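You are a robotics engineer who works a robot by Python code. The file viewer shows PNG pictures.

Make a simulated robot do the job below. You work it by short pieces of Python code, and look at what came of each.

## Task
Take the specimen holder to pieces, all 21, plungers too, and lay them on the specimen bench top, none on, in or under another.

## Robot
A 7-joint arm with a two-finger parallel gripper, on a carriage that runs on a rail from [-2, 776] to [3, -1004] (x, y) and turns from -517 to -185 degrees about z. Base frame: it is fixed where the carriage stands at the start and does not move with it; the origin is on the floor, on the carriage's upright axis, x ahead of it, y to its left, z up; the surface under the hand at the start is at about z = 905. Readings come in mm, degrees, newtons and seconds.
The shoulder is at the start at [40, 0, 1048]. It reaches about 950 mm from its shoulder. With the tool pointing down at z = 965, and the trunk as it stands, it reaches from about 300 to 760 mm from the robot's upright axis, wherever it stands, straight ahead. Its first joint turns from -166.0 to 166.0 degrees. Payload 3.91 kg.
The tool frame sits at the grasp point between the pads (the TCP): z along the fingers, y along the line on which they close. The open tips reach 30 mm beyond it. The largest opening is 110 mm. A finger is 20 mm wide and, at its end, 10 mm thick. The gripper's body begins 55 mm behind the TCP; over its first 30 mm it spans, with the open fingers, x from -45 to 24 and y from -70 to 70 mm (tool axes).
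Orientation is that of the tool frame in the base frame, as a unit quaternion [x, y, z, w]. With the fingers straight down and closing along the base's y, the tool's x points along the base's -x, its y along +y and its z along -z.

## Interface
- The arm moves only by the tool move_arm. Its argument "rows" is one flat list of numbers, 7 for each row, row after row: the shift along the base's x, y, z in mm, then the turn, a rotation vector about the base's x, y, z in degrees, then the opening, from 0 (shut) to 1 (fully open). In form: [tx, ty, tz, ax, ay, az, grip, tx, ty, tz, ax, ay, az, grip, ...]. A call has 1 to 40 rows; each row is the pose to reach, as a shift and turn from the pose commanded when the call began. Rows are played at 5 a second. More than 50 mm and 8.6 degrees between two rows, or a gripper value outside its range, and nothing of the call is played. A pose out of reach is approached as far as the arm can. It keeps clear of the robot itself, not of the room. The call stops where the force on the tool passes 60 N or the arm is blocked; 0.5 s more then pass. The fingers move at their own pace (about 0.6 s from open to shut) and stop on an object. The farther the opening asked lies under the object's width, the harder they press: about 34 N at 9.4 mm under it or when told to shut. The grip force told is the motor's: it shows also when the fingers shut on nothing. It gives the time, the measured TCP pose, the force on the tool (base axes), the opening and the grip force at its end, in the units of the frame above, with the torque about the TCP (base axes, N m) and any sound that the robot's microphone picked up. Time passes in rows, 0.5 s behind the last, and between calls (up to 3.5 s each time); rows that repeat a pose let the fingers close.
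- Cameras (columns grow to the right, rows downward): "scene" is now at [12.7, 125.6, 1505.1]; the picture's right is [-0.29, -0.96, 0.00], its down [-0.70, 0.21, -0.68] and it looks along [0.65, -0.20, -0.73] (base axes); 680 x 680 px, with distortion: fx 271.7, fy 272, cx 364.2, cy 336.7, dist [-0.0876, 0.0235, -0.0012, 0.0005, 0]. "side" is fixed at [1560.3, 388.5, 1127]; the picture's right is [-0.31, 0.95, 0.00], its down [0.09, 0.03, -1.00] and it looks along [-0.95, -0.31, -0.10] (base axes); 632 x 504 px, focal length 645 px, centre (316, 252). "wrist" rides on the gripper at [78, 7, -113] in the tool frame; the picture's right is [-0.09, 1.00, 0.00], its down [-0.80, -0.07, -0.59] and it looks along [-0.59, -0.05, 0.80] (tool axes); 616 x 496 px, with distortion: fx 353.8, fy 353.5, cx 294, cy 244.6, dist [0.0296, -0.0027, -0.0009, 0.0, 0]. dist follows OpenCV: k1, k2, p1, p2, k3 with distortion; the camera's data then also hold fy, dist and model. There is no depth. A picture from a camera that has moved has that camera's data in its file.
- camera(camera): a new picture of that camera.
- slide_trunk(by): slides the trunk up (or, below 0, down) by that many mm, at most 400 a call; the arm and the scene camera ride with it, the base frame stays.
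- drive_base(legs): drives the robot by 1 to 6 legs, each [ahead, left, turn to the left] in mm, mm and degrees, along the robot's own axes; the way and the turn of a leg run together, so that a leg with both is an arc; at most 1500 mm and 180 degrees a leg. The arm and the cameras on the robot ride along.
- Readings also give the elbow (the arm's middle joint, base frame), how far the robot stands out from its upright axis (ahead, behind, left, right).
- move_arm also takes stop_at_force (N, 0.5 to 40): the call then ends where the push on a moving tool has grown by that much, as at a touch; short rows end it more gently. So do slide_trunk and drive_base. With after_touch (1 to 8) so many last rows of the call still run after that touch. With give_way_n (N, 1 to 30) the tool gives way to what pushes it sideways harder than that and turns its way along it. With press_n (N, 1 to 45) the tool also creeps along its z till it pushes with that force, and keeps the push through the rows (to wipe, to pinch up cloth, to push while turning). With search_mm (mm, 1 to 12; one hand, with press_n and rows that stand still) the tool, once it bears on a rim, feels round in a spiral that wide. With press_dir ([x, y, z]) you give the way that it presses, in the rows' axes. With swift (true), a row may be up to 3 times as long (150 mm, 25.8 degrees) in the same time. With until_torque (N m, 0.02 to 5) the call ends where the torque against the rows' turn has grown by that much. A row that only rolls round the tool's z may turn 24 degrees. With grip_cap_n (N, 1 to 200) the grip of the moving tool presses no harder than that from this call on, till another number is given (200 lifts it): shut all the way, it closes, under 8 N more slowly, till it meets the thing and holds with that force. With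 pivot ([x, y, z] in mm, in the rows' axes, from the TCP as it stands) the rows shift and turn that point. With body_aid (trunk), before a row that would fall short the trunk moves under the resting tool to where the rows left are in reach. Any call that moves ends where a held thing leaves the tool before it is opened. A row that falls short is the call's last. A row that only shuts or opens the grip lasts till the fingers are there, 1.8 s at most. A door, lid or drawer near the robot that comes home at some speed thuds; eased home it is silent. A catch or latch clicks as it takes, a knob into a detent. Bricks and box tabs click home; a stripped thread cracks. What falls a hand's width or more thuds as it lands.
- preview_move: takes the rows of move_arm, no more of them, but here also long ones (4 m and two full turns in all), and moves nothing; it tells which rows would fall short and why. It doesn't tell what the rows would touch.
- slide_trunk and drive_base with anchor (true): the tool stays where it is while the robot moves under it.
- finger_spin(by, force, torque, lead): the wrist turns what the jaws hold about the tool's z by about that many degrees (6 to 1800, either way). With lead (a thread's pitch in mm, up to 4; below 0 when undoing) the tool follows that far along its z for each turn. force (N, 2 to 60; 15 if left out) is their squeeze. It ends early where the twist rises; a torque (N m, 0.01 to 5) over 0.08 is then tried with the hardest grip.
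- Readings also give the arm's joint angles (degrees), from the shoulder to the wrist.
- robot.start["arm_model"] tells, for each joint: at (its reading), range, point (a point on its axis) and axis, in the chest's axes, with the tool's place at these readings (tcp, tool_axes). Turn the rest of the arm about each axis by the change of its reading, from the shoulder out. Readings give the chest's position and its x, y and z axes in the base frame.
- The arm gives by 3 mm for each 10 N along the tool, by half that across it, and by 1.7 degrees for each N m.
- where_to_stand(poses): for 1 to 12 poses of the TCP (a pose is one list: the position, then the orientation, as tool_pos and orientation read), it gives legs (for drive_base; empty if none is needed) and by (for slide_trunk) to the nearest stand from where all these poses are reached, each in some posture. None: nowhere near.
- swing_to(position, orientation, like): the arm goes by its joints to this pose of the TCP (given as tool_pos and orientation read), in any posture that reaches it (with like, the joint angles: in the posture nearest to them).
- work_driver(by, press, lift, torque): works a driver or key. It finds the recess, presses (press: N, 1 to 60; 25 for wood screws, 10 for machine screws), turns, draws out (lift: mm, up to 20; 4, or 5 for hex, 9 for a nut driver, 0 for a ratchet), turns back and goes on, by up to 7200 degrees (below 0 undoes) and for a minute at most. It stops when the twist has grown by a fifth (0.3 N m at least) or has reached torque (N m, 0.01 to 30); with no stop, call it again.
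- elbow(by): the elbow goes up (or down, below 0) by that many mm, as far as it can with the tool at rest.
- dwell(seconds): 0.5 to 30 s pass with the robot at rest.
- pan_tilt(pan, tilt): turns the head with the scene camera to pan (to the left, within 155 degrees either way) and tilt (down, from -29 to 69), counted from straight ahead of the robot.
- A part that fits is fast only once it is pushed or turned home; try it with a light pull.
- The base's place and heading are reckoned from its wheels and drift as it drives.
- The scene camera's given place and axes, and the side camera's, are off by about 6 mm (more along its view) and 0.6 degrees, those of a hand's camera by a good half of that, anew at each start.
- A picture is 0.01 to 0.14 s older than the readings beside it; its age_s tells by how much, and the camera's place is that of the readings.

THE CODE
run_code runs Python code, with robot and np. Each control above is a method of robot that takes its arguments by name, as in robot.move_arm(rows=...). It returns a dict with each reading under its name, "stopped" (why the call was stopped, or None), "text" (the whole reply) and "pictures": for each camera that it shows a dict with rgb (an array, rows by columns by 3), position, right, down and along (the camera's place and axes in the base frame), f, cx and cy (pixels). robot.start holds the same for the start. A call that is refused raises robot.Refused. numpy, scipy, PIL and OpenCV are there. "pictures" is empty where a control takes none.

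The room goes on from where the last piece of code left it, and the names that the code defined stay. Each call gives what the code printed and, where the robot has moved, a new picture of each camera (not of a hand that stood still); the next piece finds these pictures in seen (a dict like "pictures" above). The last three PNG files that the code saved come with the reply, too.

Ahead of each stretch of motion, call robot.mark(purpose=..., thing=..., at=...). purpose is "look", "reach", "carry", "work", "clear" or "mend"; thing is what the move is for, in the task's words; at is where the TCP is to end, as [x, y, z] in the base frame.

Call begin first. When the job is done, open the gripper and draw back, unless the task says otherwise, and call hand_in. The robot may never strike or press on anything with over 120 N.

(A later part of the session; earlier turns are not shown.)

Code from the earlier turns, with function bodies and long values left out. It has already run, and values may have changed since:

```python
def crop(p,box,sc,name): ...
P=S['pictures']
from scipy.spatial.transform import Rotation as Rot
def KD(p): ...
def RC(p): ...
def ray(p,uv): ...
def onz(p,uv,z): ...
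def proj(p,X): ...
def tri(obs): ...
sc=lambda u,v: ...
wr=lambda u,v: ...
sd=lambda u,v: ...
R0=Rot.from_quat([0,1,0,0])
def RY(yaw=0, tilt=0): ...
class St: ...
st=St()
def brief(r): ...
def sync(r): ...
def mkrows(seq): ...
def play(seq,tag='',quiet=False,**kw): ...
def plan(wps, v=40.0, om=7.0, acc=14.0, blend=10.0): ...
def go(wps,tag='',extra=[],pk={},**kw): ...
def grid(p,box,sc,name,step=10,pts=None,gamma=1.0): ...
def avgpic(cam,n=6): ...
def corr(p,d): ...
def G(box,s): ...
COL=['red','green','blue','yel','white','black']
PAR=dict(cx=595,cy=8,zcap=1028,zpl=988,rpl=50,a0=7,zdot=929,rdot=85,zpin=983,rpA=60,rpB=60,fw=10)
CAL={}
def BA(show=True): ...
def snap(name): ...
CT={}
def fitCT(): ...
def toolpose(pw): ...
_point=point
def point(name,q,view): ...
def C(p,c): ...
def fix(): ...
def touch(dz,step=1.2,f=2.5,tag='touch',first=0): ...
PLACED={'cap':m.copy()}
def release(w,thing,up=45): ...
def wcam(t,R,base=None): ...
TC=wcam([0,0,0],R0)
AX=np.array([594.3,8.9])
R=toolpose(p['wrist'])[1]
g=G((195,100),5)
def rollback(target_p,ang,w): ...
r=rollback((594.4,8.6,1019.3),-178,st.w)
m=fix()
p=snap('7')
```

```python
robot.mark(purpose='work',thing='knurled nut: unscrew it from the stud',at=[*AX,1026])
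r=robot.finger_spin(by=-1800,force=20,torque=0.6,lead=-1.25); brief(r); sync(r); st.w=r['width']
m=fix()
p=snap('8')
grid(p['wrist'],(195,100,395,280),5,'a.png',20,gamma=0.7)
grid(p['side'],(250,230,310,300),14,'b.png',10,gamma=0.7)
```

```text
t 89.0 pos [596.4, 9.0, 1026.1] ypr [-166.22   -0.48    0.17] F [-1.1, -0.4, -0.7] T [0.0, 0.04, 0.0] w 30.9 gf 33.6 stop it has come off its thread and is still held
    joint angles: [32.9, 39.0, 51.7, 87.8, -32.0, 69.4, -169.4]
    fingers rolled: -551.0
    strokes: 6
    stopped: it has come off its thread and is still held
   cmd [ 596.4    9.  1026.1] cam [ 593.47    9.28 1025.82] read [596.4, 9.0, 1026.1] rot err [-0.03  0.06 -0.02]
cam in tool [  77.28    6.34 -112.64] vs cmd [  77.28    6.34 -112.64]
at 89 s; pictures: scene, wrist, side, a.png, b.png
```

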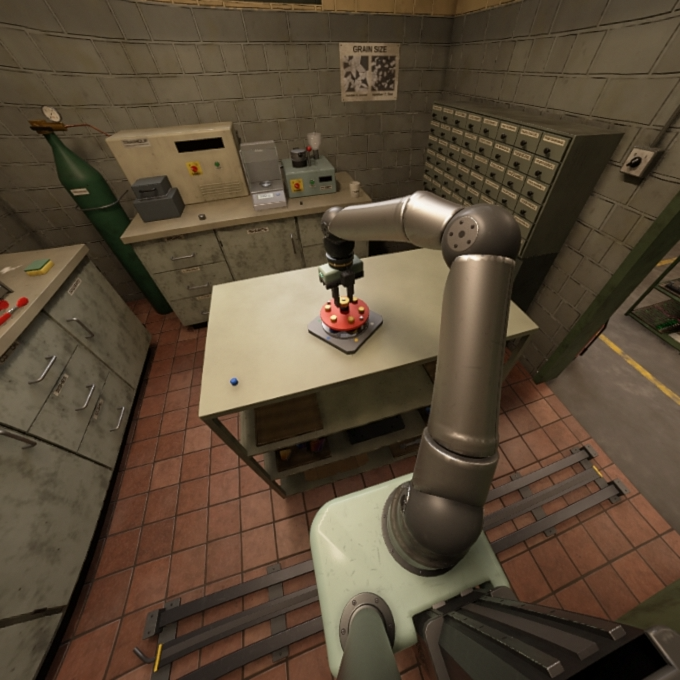

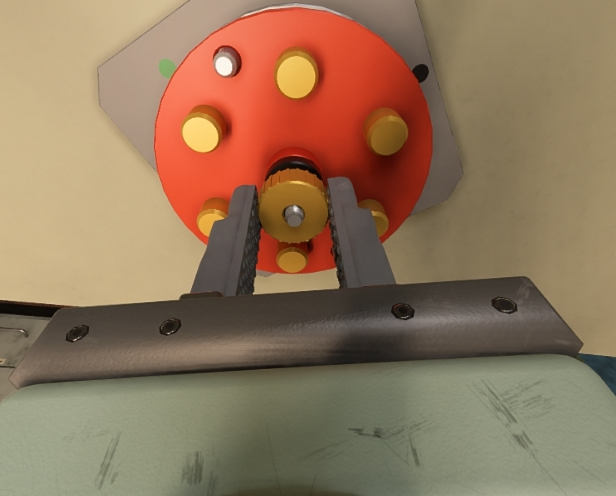

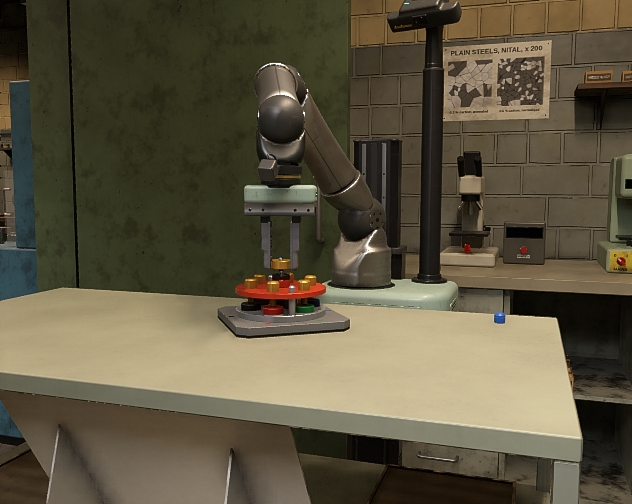

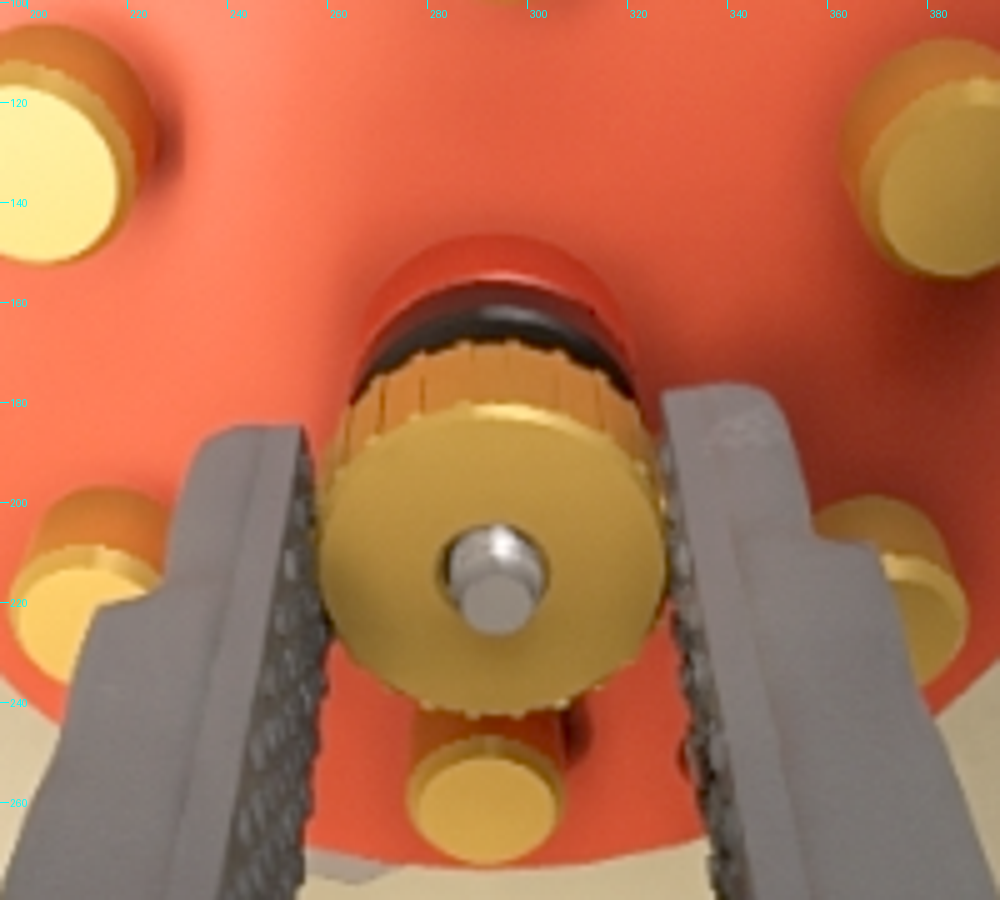

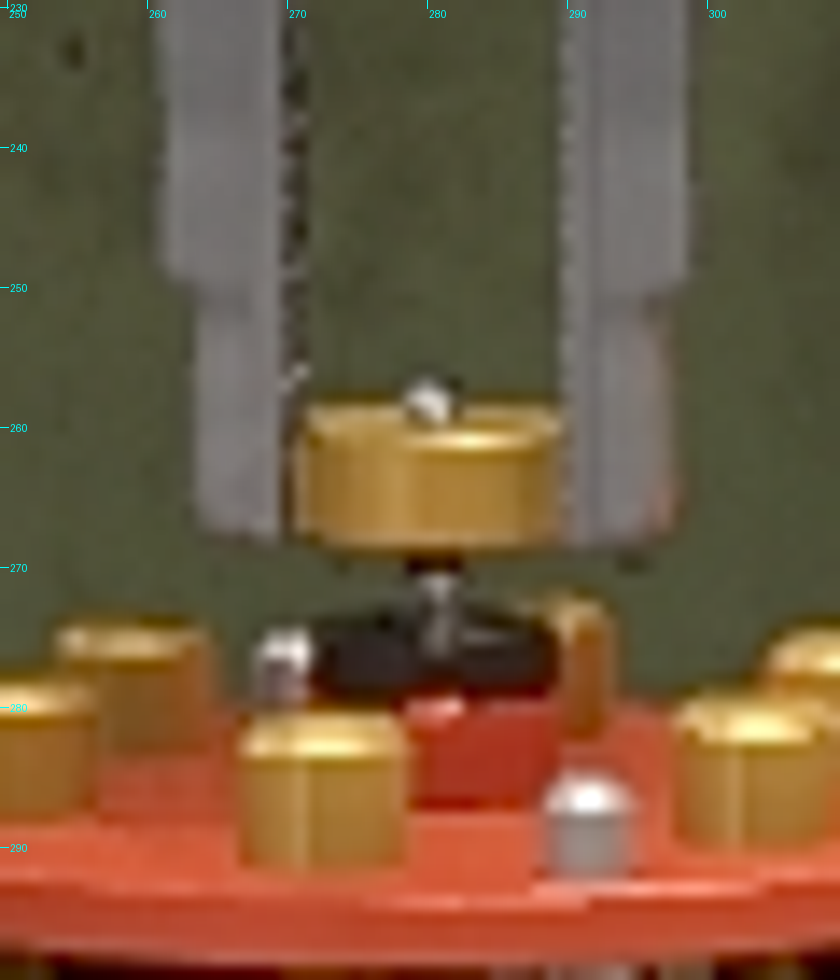

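```python
CTF=dict(CT)
def wcam(t,R,base=None):
    q=dict(base if base is not None else P['wrist']); q['position']=np.array(t)+R.apply(CTF['p']); q['right'],q['down'],q['along']=(R*CTF['R']).as_matrix().T
    return corr(q,CALW)
CALW=CAL['wrist'].copy()
fitCT()
st.p=fix(); st.w=0
robot.mark(purpose='carry',thing='knurled nut to the bench top',at=[540,345,936])
r=play([(st.p+[0,0,d],st.R,0) for d in (3,8,13,18,23)],'nut_lift',stop_at_force=8)
if not r['stopped']:
    r=go([(st.p+[0,0,25],st.R,0),((540,345,1005),RY(95),0),((540,345,942),RY(95),0,25)],'nut_carry',pk=dict(om=8))
    st.p=fix()
    r=touch(12); st.p=fix()
p=snap('9')
grid(p['side'],(250,230,310,300),14,'b.png',10,gamma=0.6)
```

```text
CT [  79.03    6.98 -112.7 ] [1.36 0.92 0.82]
   cmd [ 596.4    9.  1026.1] cam [ 594.46    9.16 1026.11] read [596.4, 9.0, 1026.1] rot err [-0.01  0.04  0.  ]
t 90.4 pos [595.9, 7.5, 1049.5] ypr [-166.22   -0.37    0.19] F [0.0, 0.2, -0.7] T [0.0, -0.01, 0.01] w 30.9 gf 33.5 stop None
    joint angles: [33.3, 37.6, 52.6, 85.9, -30.8, 72.2, -170.5]
    joints allow a turn about the tool's z of: [360.0, -20.0]
t 94.6 pos [540.7, 345.8, 939.3] ypr [95.35  0.    0.  ] F [0.4, 0.7, -0.6] T [-0.01, 0.0, 0.03] w 30.9 gf 33.9 stop None
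    joint angles: [-16.8, 45.3, 29.0, 80.1, -23.3, 60.5, -45.3]
    joints allow a turn about the tool's z of: [260.0, -150.0]
   cmd [540. 345. 942.] cam [538.59 346.52 941.25] read [540.7, 345.8, 939.3] rot err [ 0.04 -0.04  0.26]
t 96.8 pos [540.6, 345.8, 935.5] ypr [95.35  0.    0.  ] F [0.0, 0.5, 0.3] T [0.0, 0.02, 0.0] w 30.9 gf 34.1 stop stopped in row 8: the force on the tool changed by as much as was asked; the commanded pose now lies on the row's line, as far along as the tool got
    joint angles: [-16.8, 45.6, 28.8, 80.3, -23.4, 60.0, -45.3]
    joints allow a turn about the tool's z of: [260.0, -150.0]
    stopped in row 8: the force on the tool changed by as much as was asked; the commanded pose now lies on the row's line, as far along as the tool got
   cmd [540.6 345.8 935.5] cam [540.64 346.06 935.68] read [540.6, 345.8, 935.5] rot err [ 0.06  0.01 -0.14]
cam in tool [  78.88    7.09 -112.8 ] vs cmd [  79.01    7.12 -112.71]
at 97 s; pictures: scene, wrist, side, b.png
```

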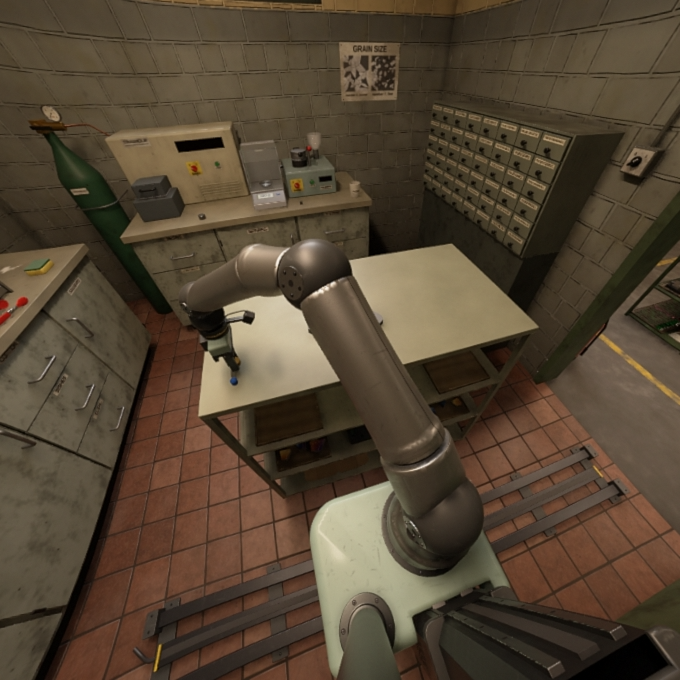

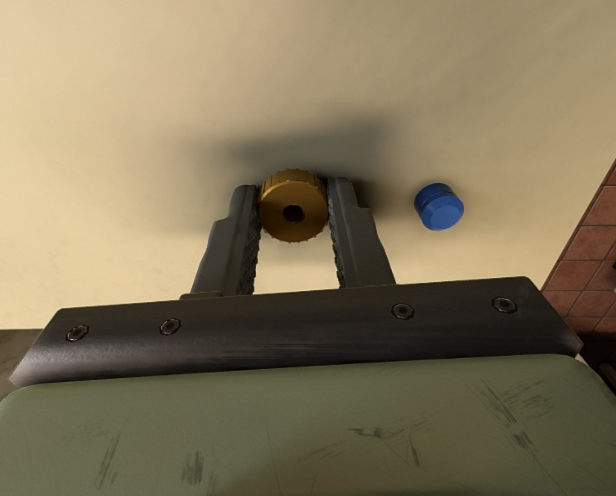

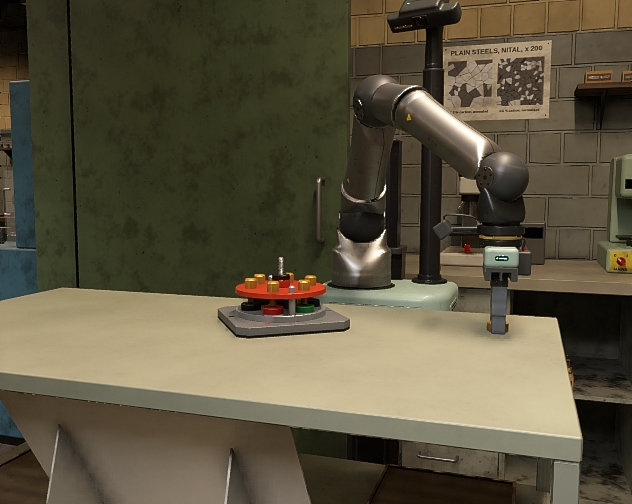

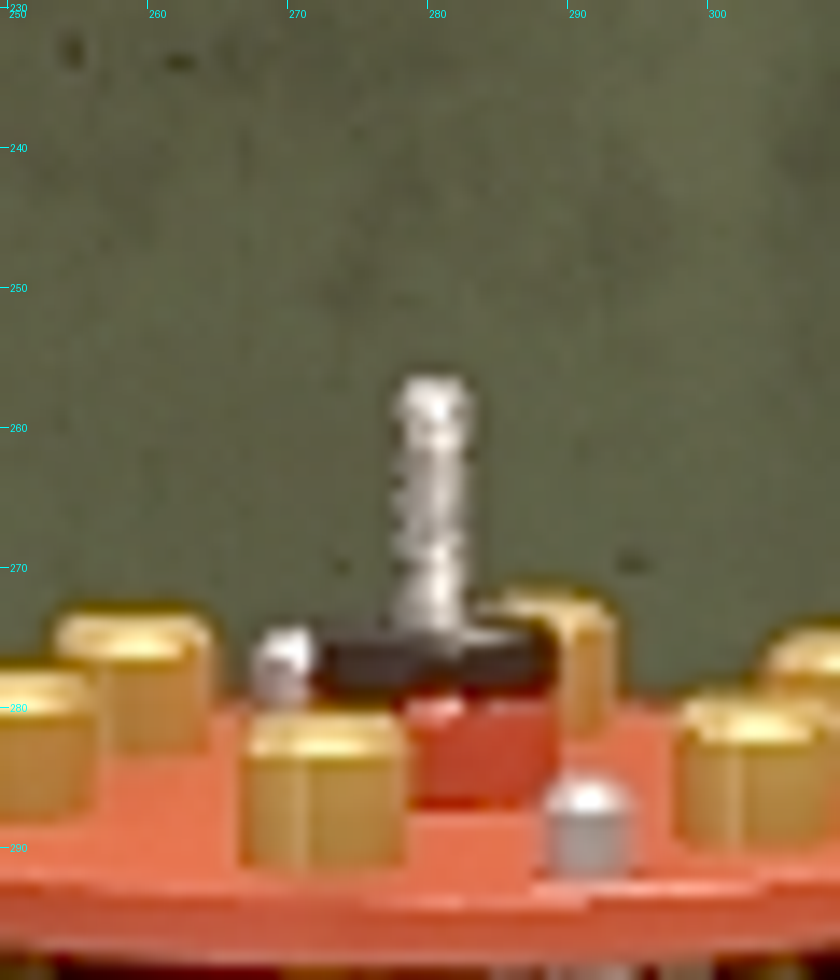

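```python
PLACED['nut']=st.p.copy()
r=release(46,'knurled nut')
robot.mark(purpose='reach',thing='black washer of the specimen holder',at=[*AX,1008.5])
r=go([(st.p+[0,0,75],st.R,46,30),((*AX,1075),RY(21),46),((*AX,1024),RY(21),46,20)],'to_washer')
m=fix()
p=snap('10')
grid(p['wrist'],(195,100,395,280),5,'a.png',20,gamma=0.6)
grid(p['side'],(250,230,310,300),14,'b.png',10,gamma=0.6)
```

```text
t 101.5 pos [593.0, 7.3, 1023.6] ypr [20.85  0.    0.  ] F [-0.3, 0.5, 0.6] T [0.0, -0.02, 0.02] w 46.2 gf 0.0 stop None
    joint angles: [7.3, 29.4, 11.3, 88.6, -6.2, 62.7, -15.4]
    joints allow a turn about the tool's z of: [230.0, -190.0]
   cmd [ 594.3    8.9 1024. ] cam [ 593.83    8.22 1023.88] read [593.0, 7.3, 1023.6] rot err [-0.01  0.09 -0.06]
cam in tool [  77.77    7.36 -113.1 ] vs cmd [  79.54    6.54 -112.7 ]
at 102 s; pictures: scene, wrist, side, a.png, b.png
```

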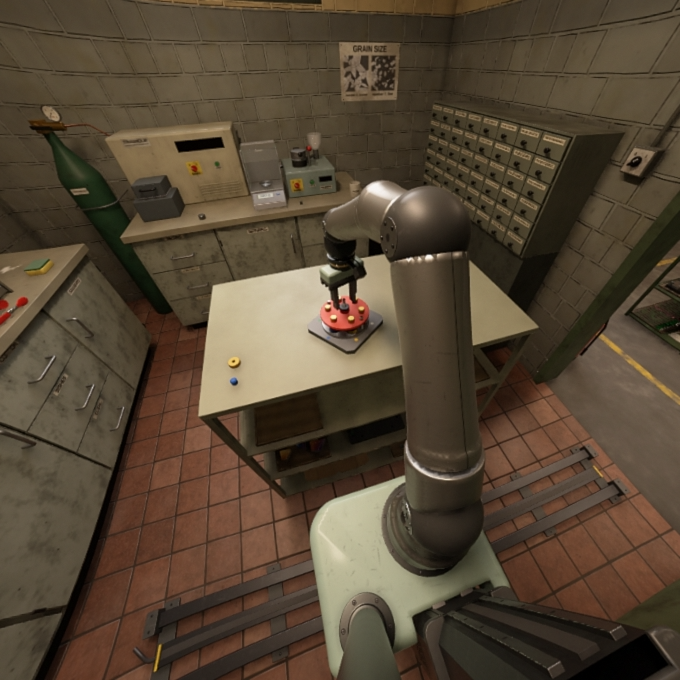

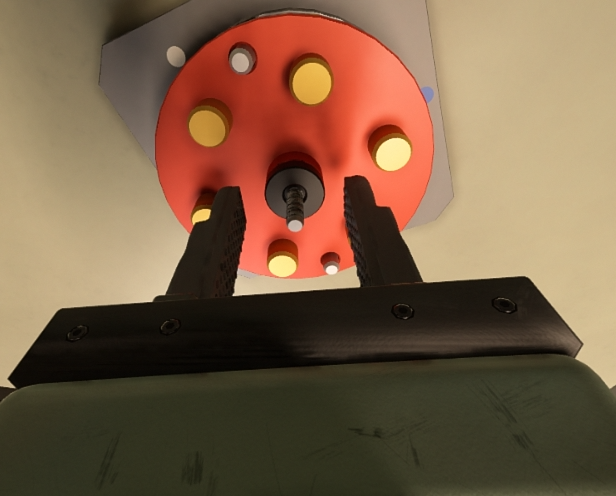

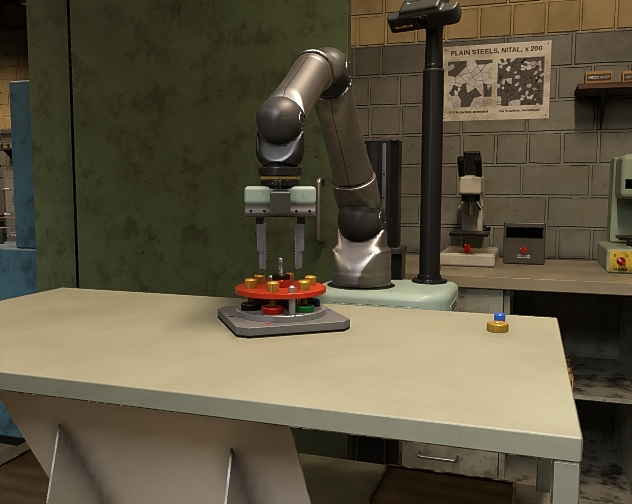

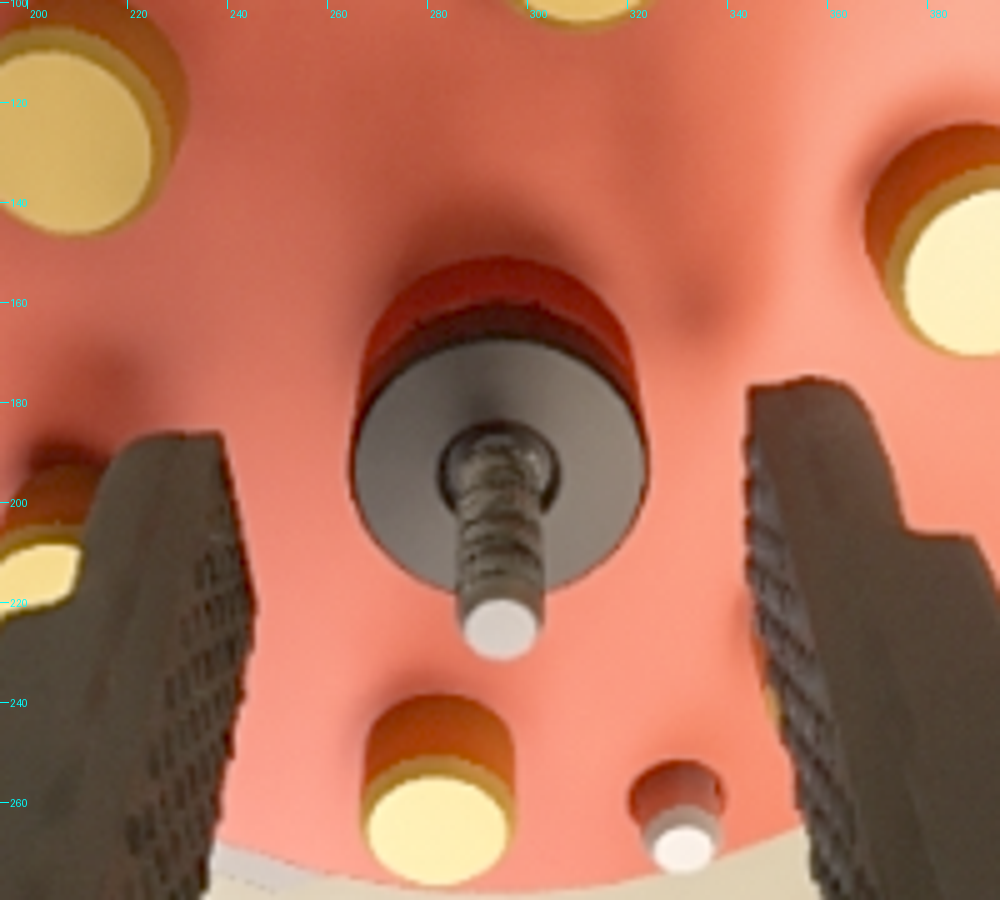

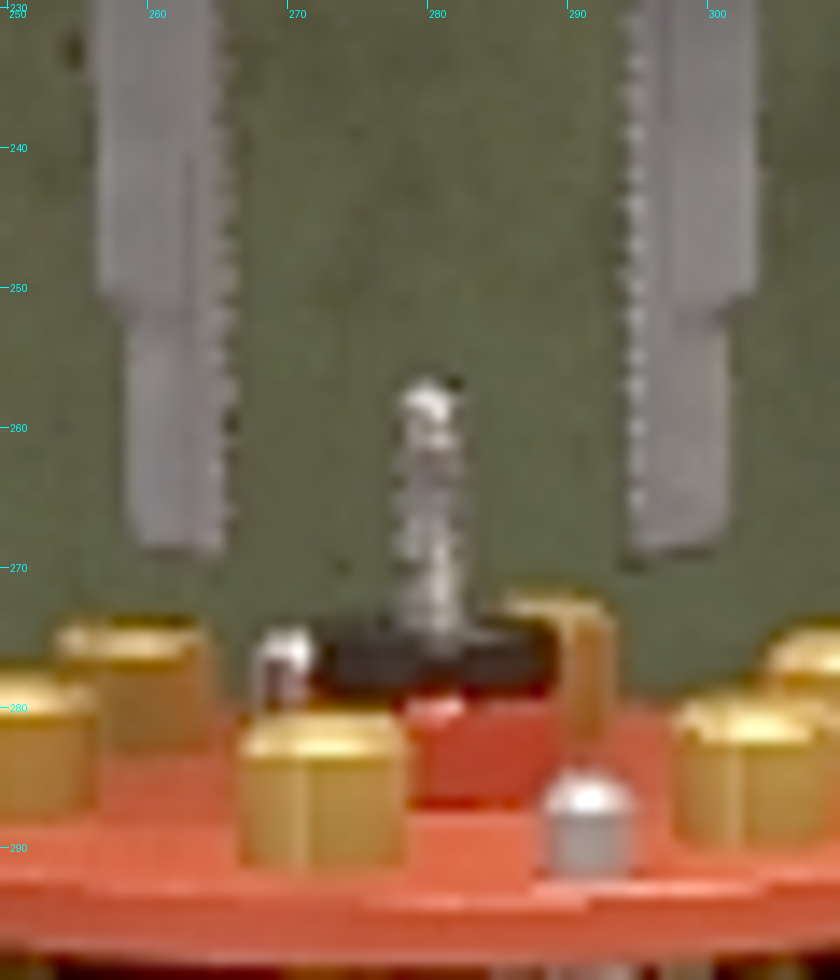

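```python
def rel(uv,dz):
    # offset (base axes) from the TCP of a point seen in the wrist picture, dz below the TCP
    return (st.R*R0.inv()).apply(onz(TC,uv,dz))
g=G((195,100),5)
o=rel(g(499,472),983.5-m[2]); print(o,rel(g(500,628),1011-m[2]))
st.p=m
tgt=np.r_[m[:2]+o[:2],m[2]-15]
r=go([(tgt,st.R,38)],'washer_grip',extra=[0,0],grip_cap_n=20)
fix()
p=snap('11')
grid(p['wrist'],(195,100,395,280),5,'a.png',20,gamma=0.6)
grid(p['side'],(250,230,310,300),14,'b.png',10,gamma=0.6)
```

```text
[  1.83   1.46 -40.24] [  2.24   1.43 -12.74]
t 103.3 pos [595.3, 9.2, 1007.4] ypr [20.85  0.11  0.02] F [-0.1, 0.5, 0.3] T [-0.01, -0.03, 0.01] w 28.9 gf 20.0 stop None
    mean force: [-0.2, -0.24, 0.17]
    joint angles: [7.0, 30.7, 11.2, 89.1, -6.5, 61.0, -15.0]
    joints allow a turn about the tool's z of: [230.0, -190.0]
   cmd [ 595.25    9.22 1008.74] cam [ 595.09   10.36 1008.46] read [595.3, 9.2, 1007.4] rot err [0.03 0.03 0.06]
cam in tool [  79.02    7.79 -113.64] vs cmd [  78.74    7.92 -112.46]
at 103 s; pictures: scene, wrist, side, a.png, b.png
```

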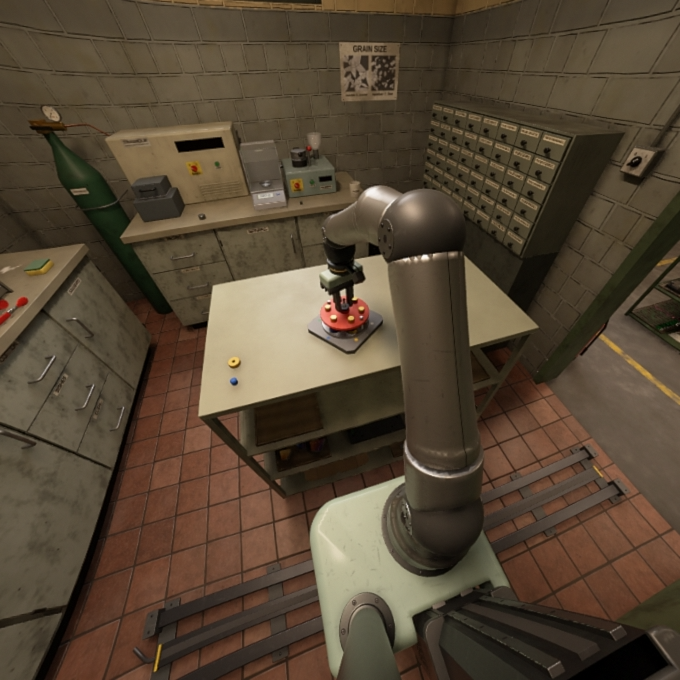

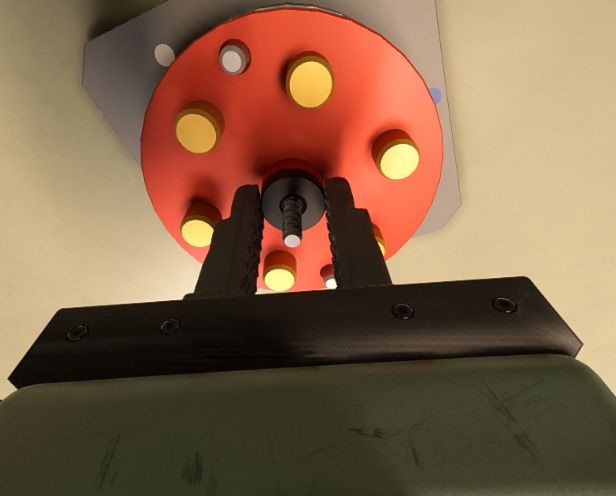

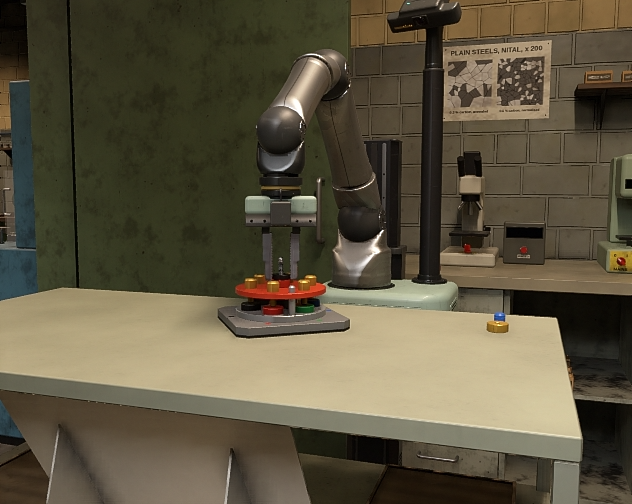

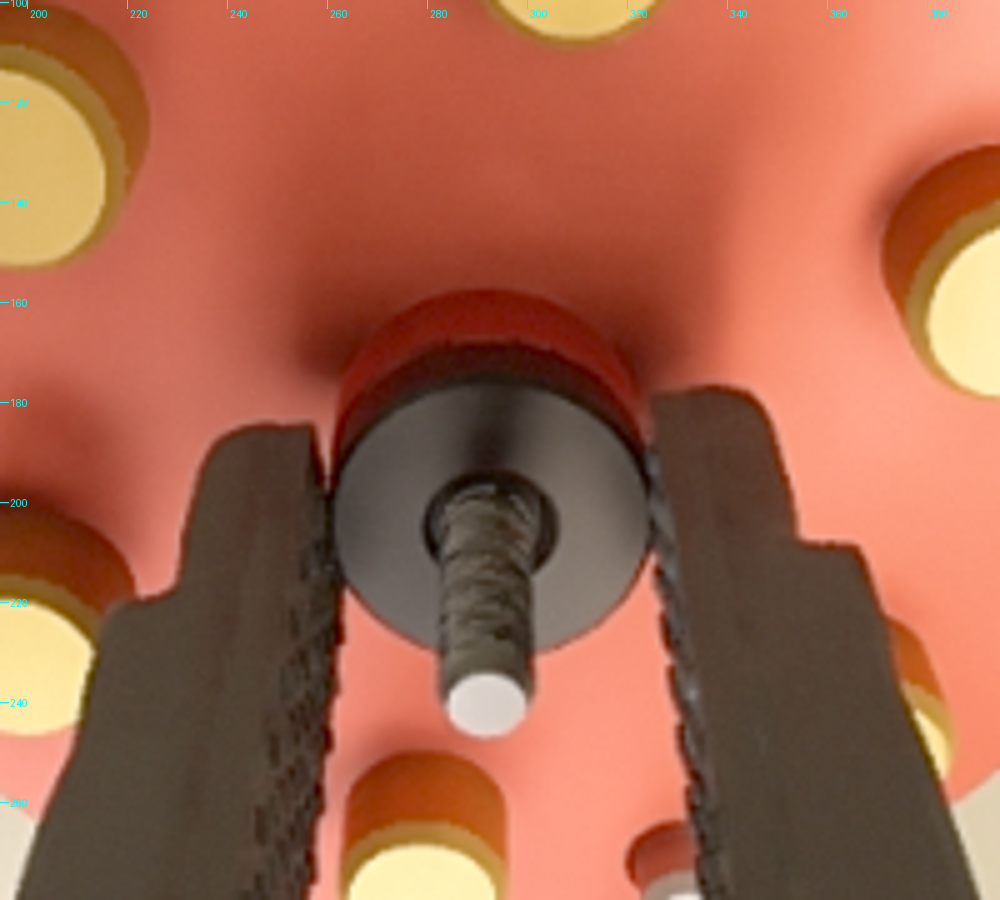

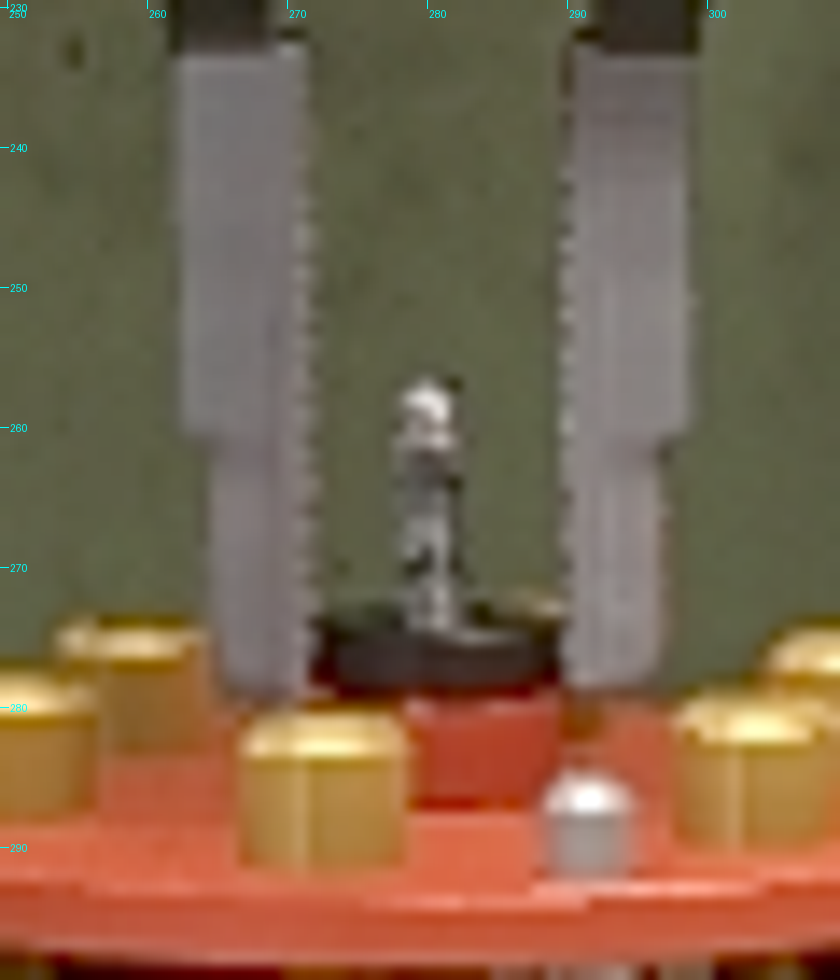

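```python
st.p=fix()
robot.mark(purpose='carry',thing='black washer to the bench top',at=[605,345,936])
r=play([(st.p+[0,0,d],st.R,0) for d in (2,6,11,16,21,26,31,36,40)],'washer_lift',stop_at_force=5)
p=snap('12')
grid(p['side'],(250,230,310,300),14,'b.png',10,gamma=0.6)
if not r['stopped'] and r['width']>25 and r['force'][2]>-1.5:
    r=go([(st.p+[0,0,25],st.R,0),((605,345,1000),RY(21),0),((605,345,941),RY(21),0,25)],'washer_carry')
    st.p=fix()
    r=touch(12); st.p=fix()
    p=snap('13')
    grid(p['wrist'],(195,100,395,280),5,'a.png',20,gamma=0.6)
    grid(p['side'],(465,300,535,360),14,'c.png',10,gamma=0.6)
```

```text
cmd [ 595.25    9.22 1008.74] cam [ 595.09   10.36 1008.46] read [595.3, 9.2, 1007.4] rot err [0.03 0.03 0.06]
t 105.4 pos [596.0, 10.4, 1048.7] ypr [20.85  0.    0.  ] F [-0.6, -0.3, 0.5] T [0.01, 0.0, 0.01] w 28.9 gf 19.0 stop None
    joint angles: [7.1, 28.4, 11.4, 86.0, -5.9, 66.3, -15.5]
    joints allow a turn about the tool's z of: [230.0, -190.0]
cam in tool [  79.63    7.53 -111.7 ] vs cmd [  78.64    8.04 -112.47]
t 108.8 pos [604.3, 345.3, 940.6] ypr [20.85  0.11  0.02] F [0.4, -1.1, 0.7] T [0.0, -0.01, 0.01] w 28.9 gf 19.4 stop None
    joint angles: [-24.1, 51.5, 14.2, 63.3, -12.0, 66.7, 17.0]
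    joints allow a turn about the tool's z of: [180.0, -210.0]
   cmd [605. 345. 941.] cam [605.05 345.4  941.6 ] read [604.3, 345.3, 940.6] rot err [ 0.05  0.08 -0.07]
t 110.8 pos [605.8, 345.1, 936.6] ypr [20.85  0.11  0.02] F [-0.6, -0.1, -0.5] T [-0.01, -0.02, 0.01] w 28.9 gf 19.8 stop stopped in row 7: the force on the tool changed by as much as was asked; the commanded pose now lies on the row's line, as far along as the tool got
    joint angles: [-24.1, 51.8, 14.1, 63.5, -12.0, 66.1, 17.0]
    joints allow a turn about the tool's z of: [180.0, -210.0]
    stopped in row 7: the force on the tool changed by as much as was asked; the commanded pose now lies on the row's line, as far along as the tool got
   cmd [605.8 345.1 936.6] cam [605.58 345.74 936.62] read [605.8, 345.1, 936.6] rot err [0.01 0.01 0.05]
cam in tool [  79.      7.57 -112.74] vs cmd [  79.01    7.23 -112.73]
at 111 s; pictures: scene, wrist, side, b.png, a.png, c.png
```

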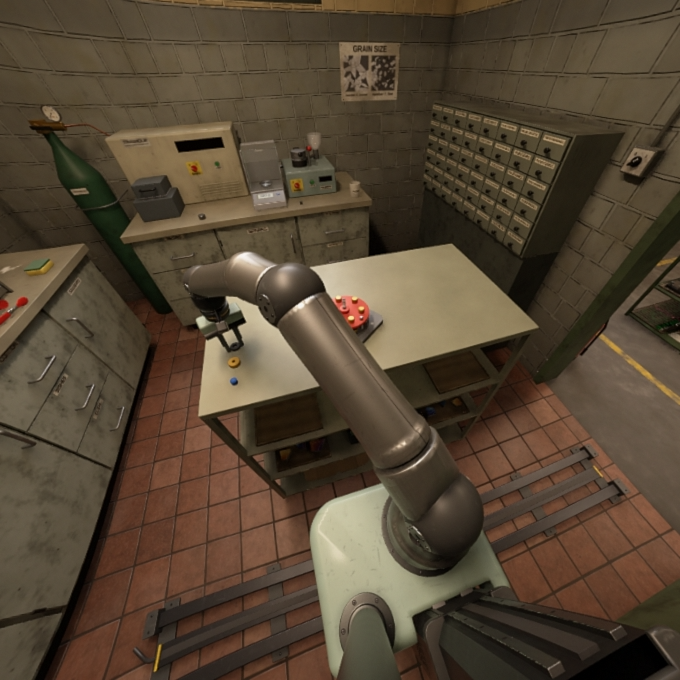

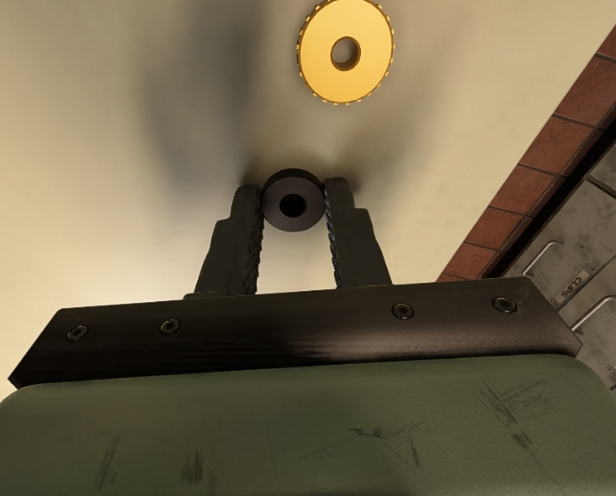

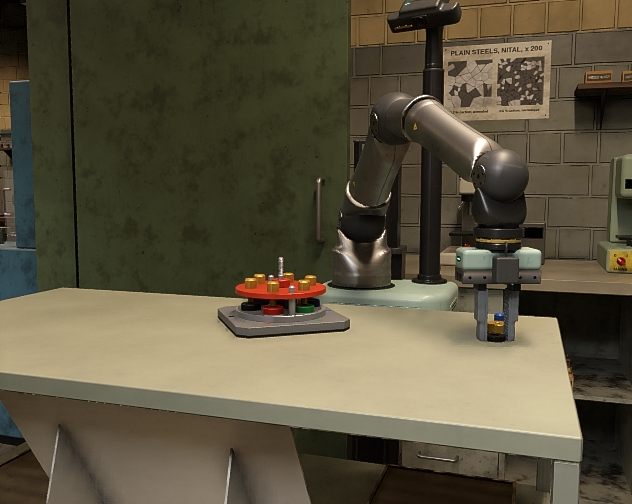

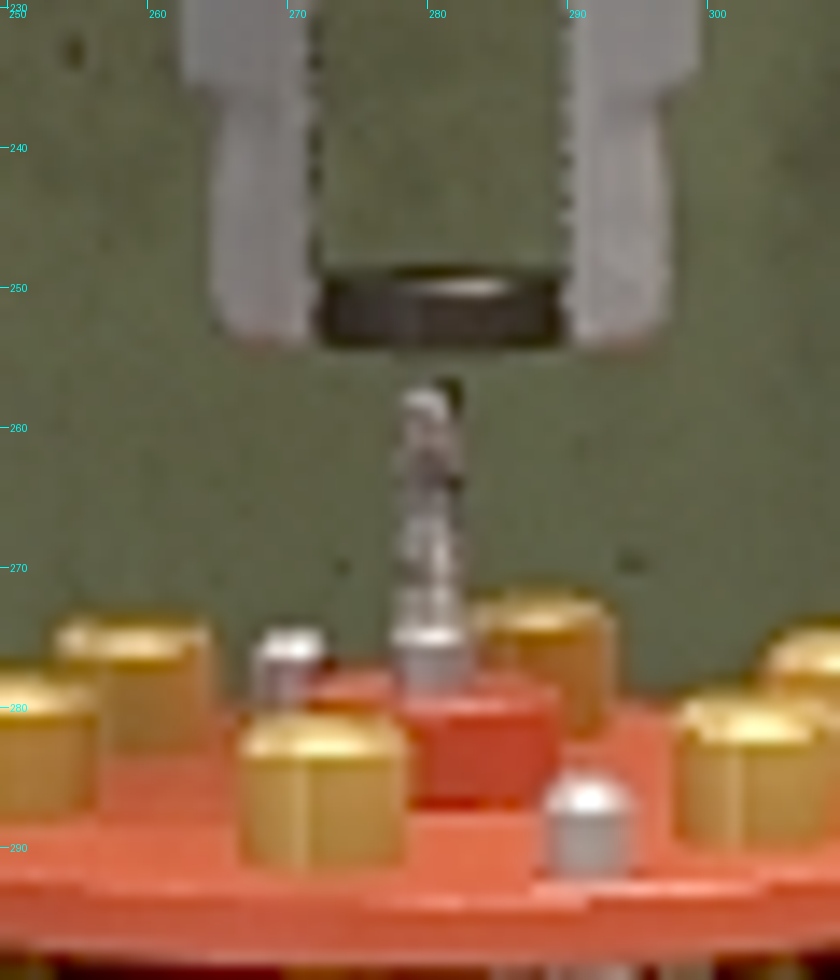

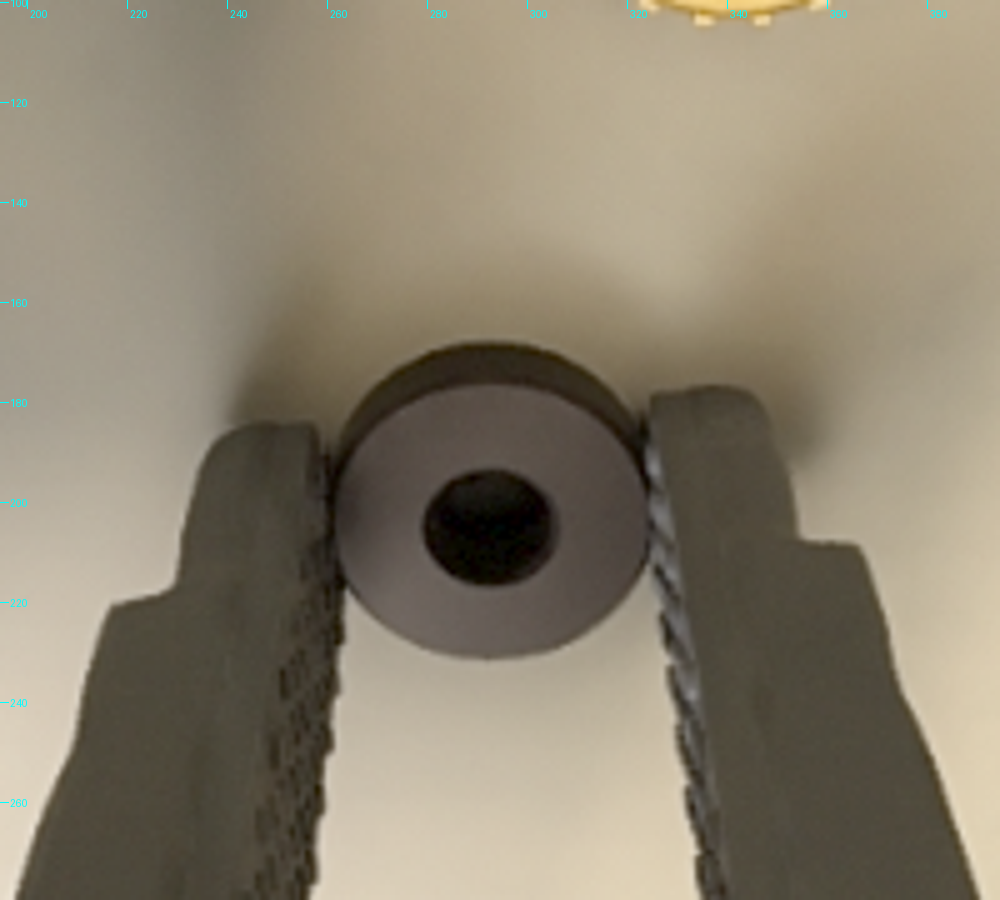

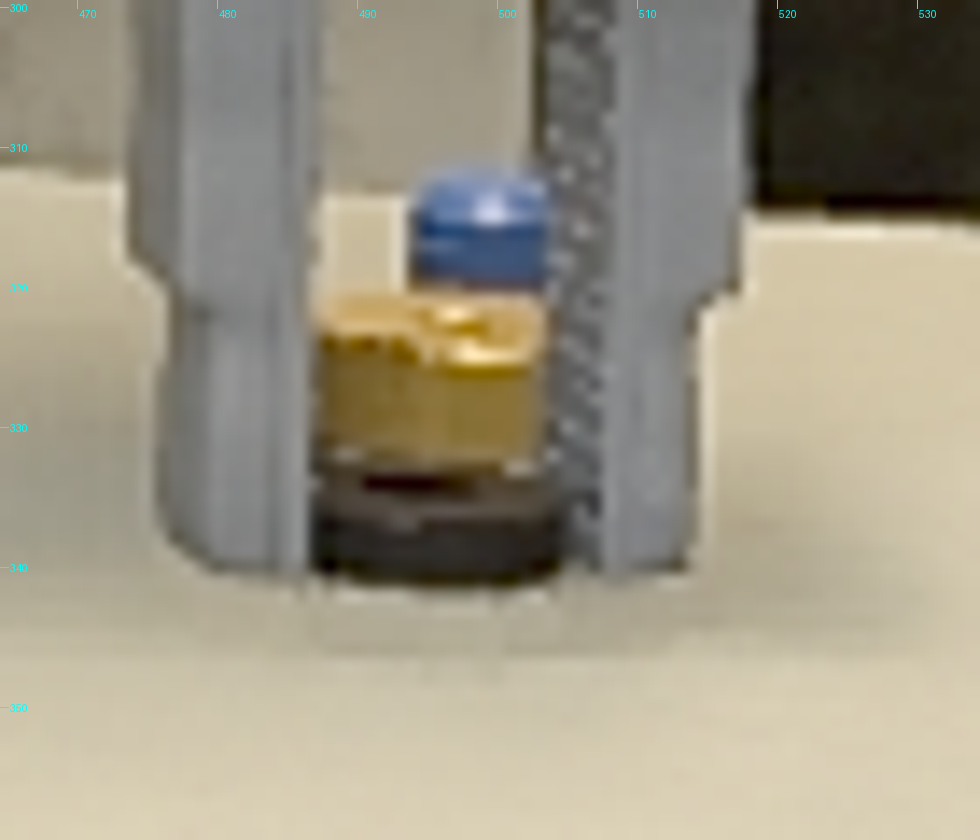

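```python
from scipy.ndimage import map_coordinates, gaussian_filter
def circ(c,rad,n=72):
    a=np.linspace(0,2*np.pi,n,endpoint=False); return np.c_[c[0]+rad*np.cos(a),c[1]+rad*np.sin(a),np.full(n,c[2])]
def cscore(img,cam,c,rad,e=0.35):
    a=proj(cam,circ(c,rad-e));b=proj(cam,circ(c,rad+e))
    d=[map_coordinates(img[:,:,k],[a[:,1],a[:,0]],order=1)-map_coordinates(img[:,:,k],[b[:,1],b[:,0]],order=1) for k in range(3)]
    return np.mean(np.sqrt(np.linalg.norm(d,axis=0)))
def cfit(pw,cam,c,rads,span=3.0):
    img=gaussian_filter(np.asarray(pw['rgb'],float),(0.6,0.6,0)); best=(-1,)
    for rad in rads:
        for dx in np.arange(-span,span+.01,0.5):
            for dy in np.arange(-span,span+.01,0.5):
                s=cscore(img,cam,np.array(c)+[dx,dy,0],rad)
                if s>best[0]: best=(s,dx,dy,rad)
    from scipy.optimize import minimize
    o=minimize(lambda x:-cscore(img,cam,np.array(c)+[x[0],x[1],0],x[2]),best[1:],method='Nelder-Mead',options=dict(initial_simplex=np.array(best[1:])+np.vstack([np.zeros(3),0.2*np.eye(3)]),xatol=.02))
    return np.array(c)+[o.x[0],o.x[1],0],o.x[2],-o.fun
def look(name,c,rads,span=3.0,box=(195,100,395,280),sbox=(230,220,330,330),gm=0.7):
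    m=fix(); st.p=m; p=snap(name); cam=wcam(m,toolpose(p['wrist'])[1])
    cc,rad,s=cfit(p['wrist'],cam,c,rads,span); print('   found',cc,'expected',np.array(c),'r',round(rad,2),'score',round(s,2))
    grid(p['wrist'],box,4,'a.png',20,gamma=gm,pts=proj(cam,circ(cc,rad,24)))
    grid(p['side'],sbox,8,'b.png',10,gamma=0.7)
    return cc,rad,s
PLACED['washer']=st.p.copy()
PL={k:_point('pl_'+k,PAR,'0')+[0,-0.3,0] for k in COL}
YP=RY(-45)
r=release(42,'black washer')
c=PL['green']
robot.mark(purpose='reach',thing='plunger 1',at=[c[0],c[1],998])
r=go([(st.p+[0,0,85],st.R,42,30),((c[0],c[1],1065),YP,30),((c[0],c[1],1016),YP,30,20)],'to_pl')
cc,rad,s=look('14',c,[7,7.5,8])
```

```text
t 115.2 pos [611.6, 54.9, 1015.0] ypr [-44.92   0.04   0.11] F [-0.7, 0.2, 0.5] T [-0.01, -0.04, 0.02] w 31.0 gf 0.1 stop None
    joint angles: [-6.6, 32.5, -1.8, 84.3, 1.1, 63.2, 49.5]
    joints allow a turn about the tool's z of: [160.0, -260.0]
   cmd [ 613.17   54.77 1016.  ] cam [ 610.85   54.33 1015.25] read [611.6, 54.9, 1015.0] rot err [ 0.01 -0.08  0.13]
cam in tool [  79.35    6.04 -112.83] vs cmd [  79.2     6.19 -112.77]
   found [614.32  55.28 978.91] expected [613.17  54.77 978.91] r 8.03 score 5.46
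at 115 s; pictures: scene, wrist, side, a.png, b.png
```

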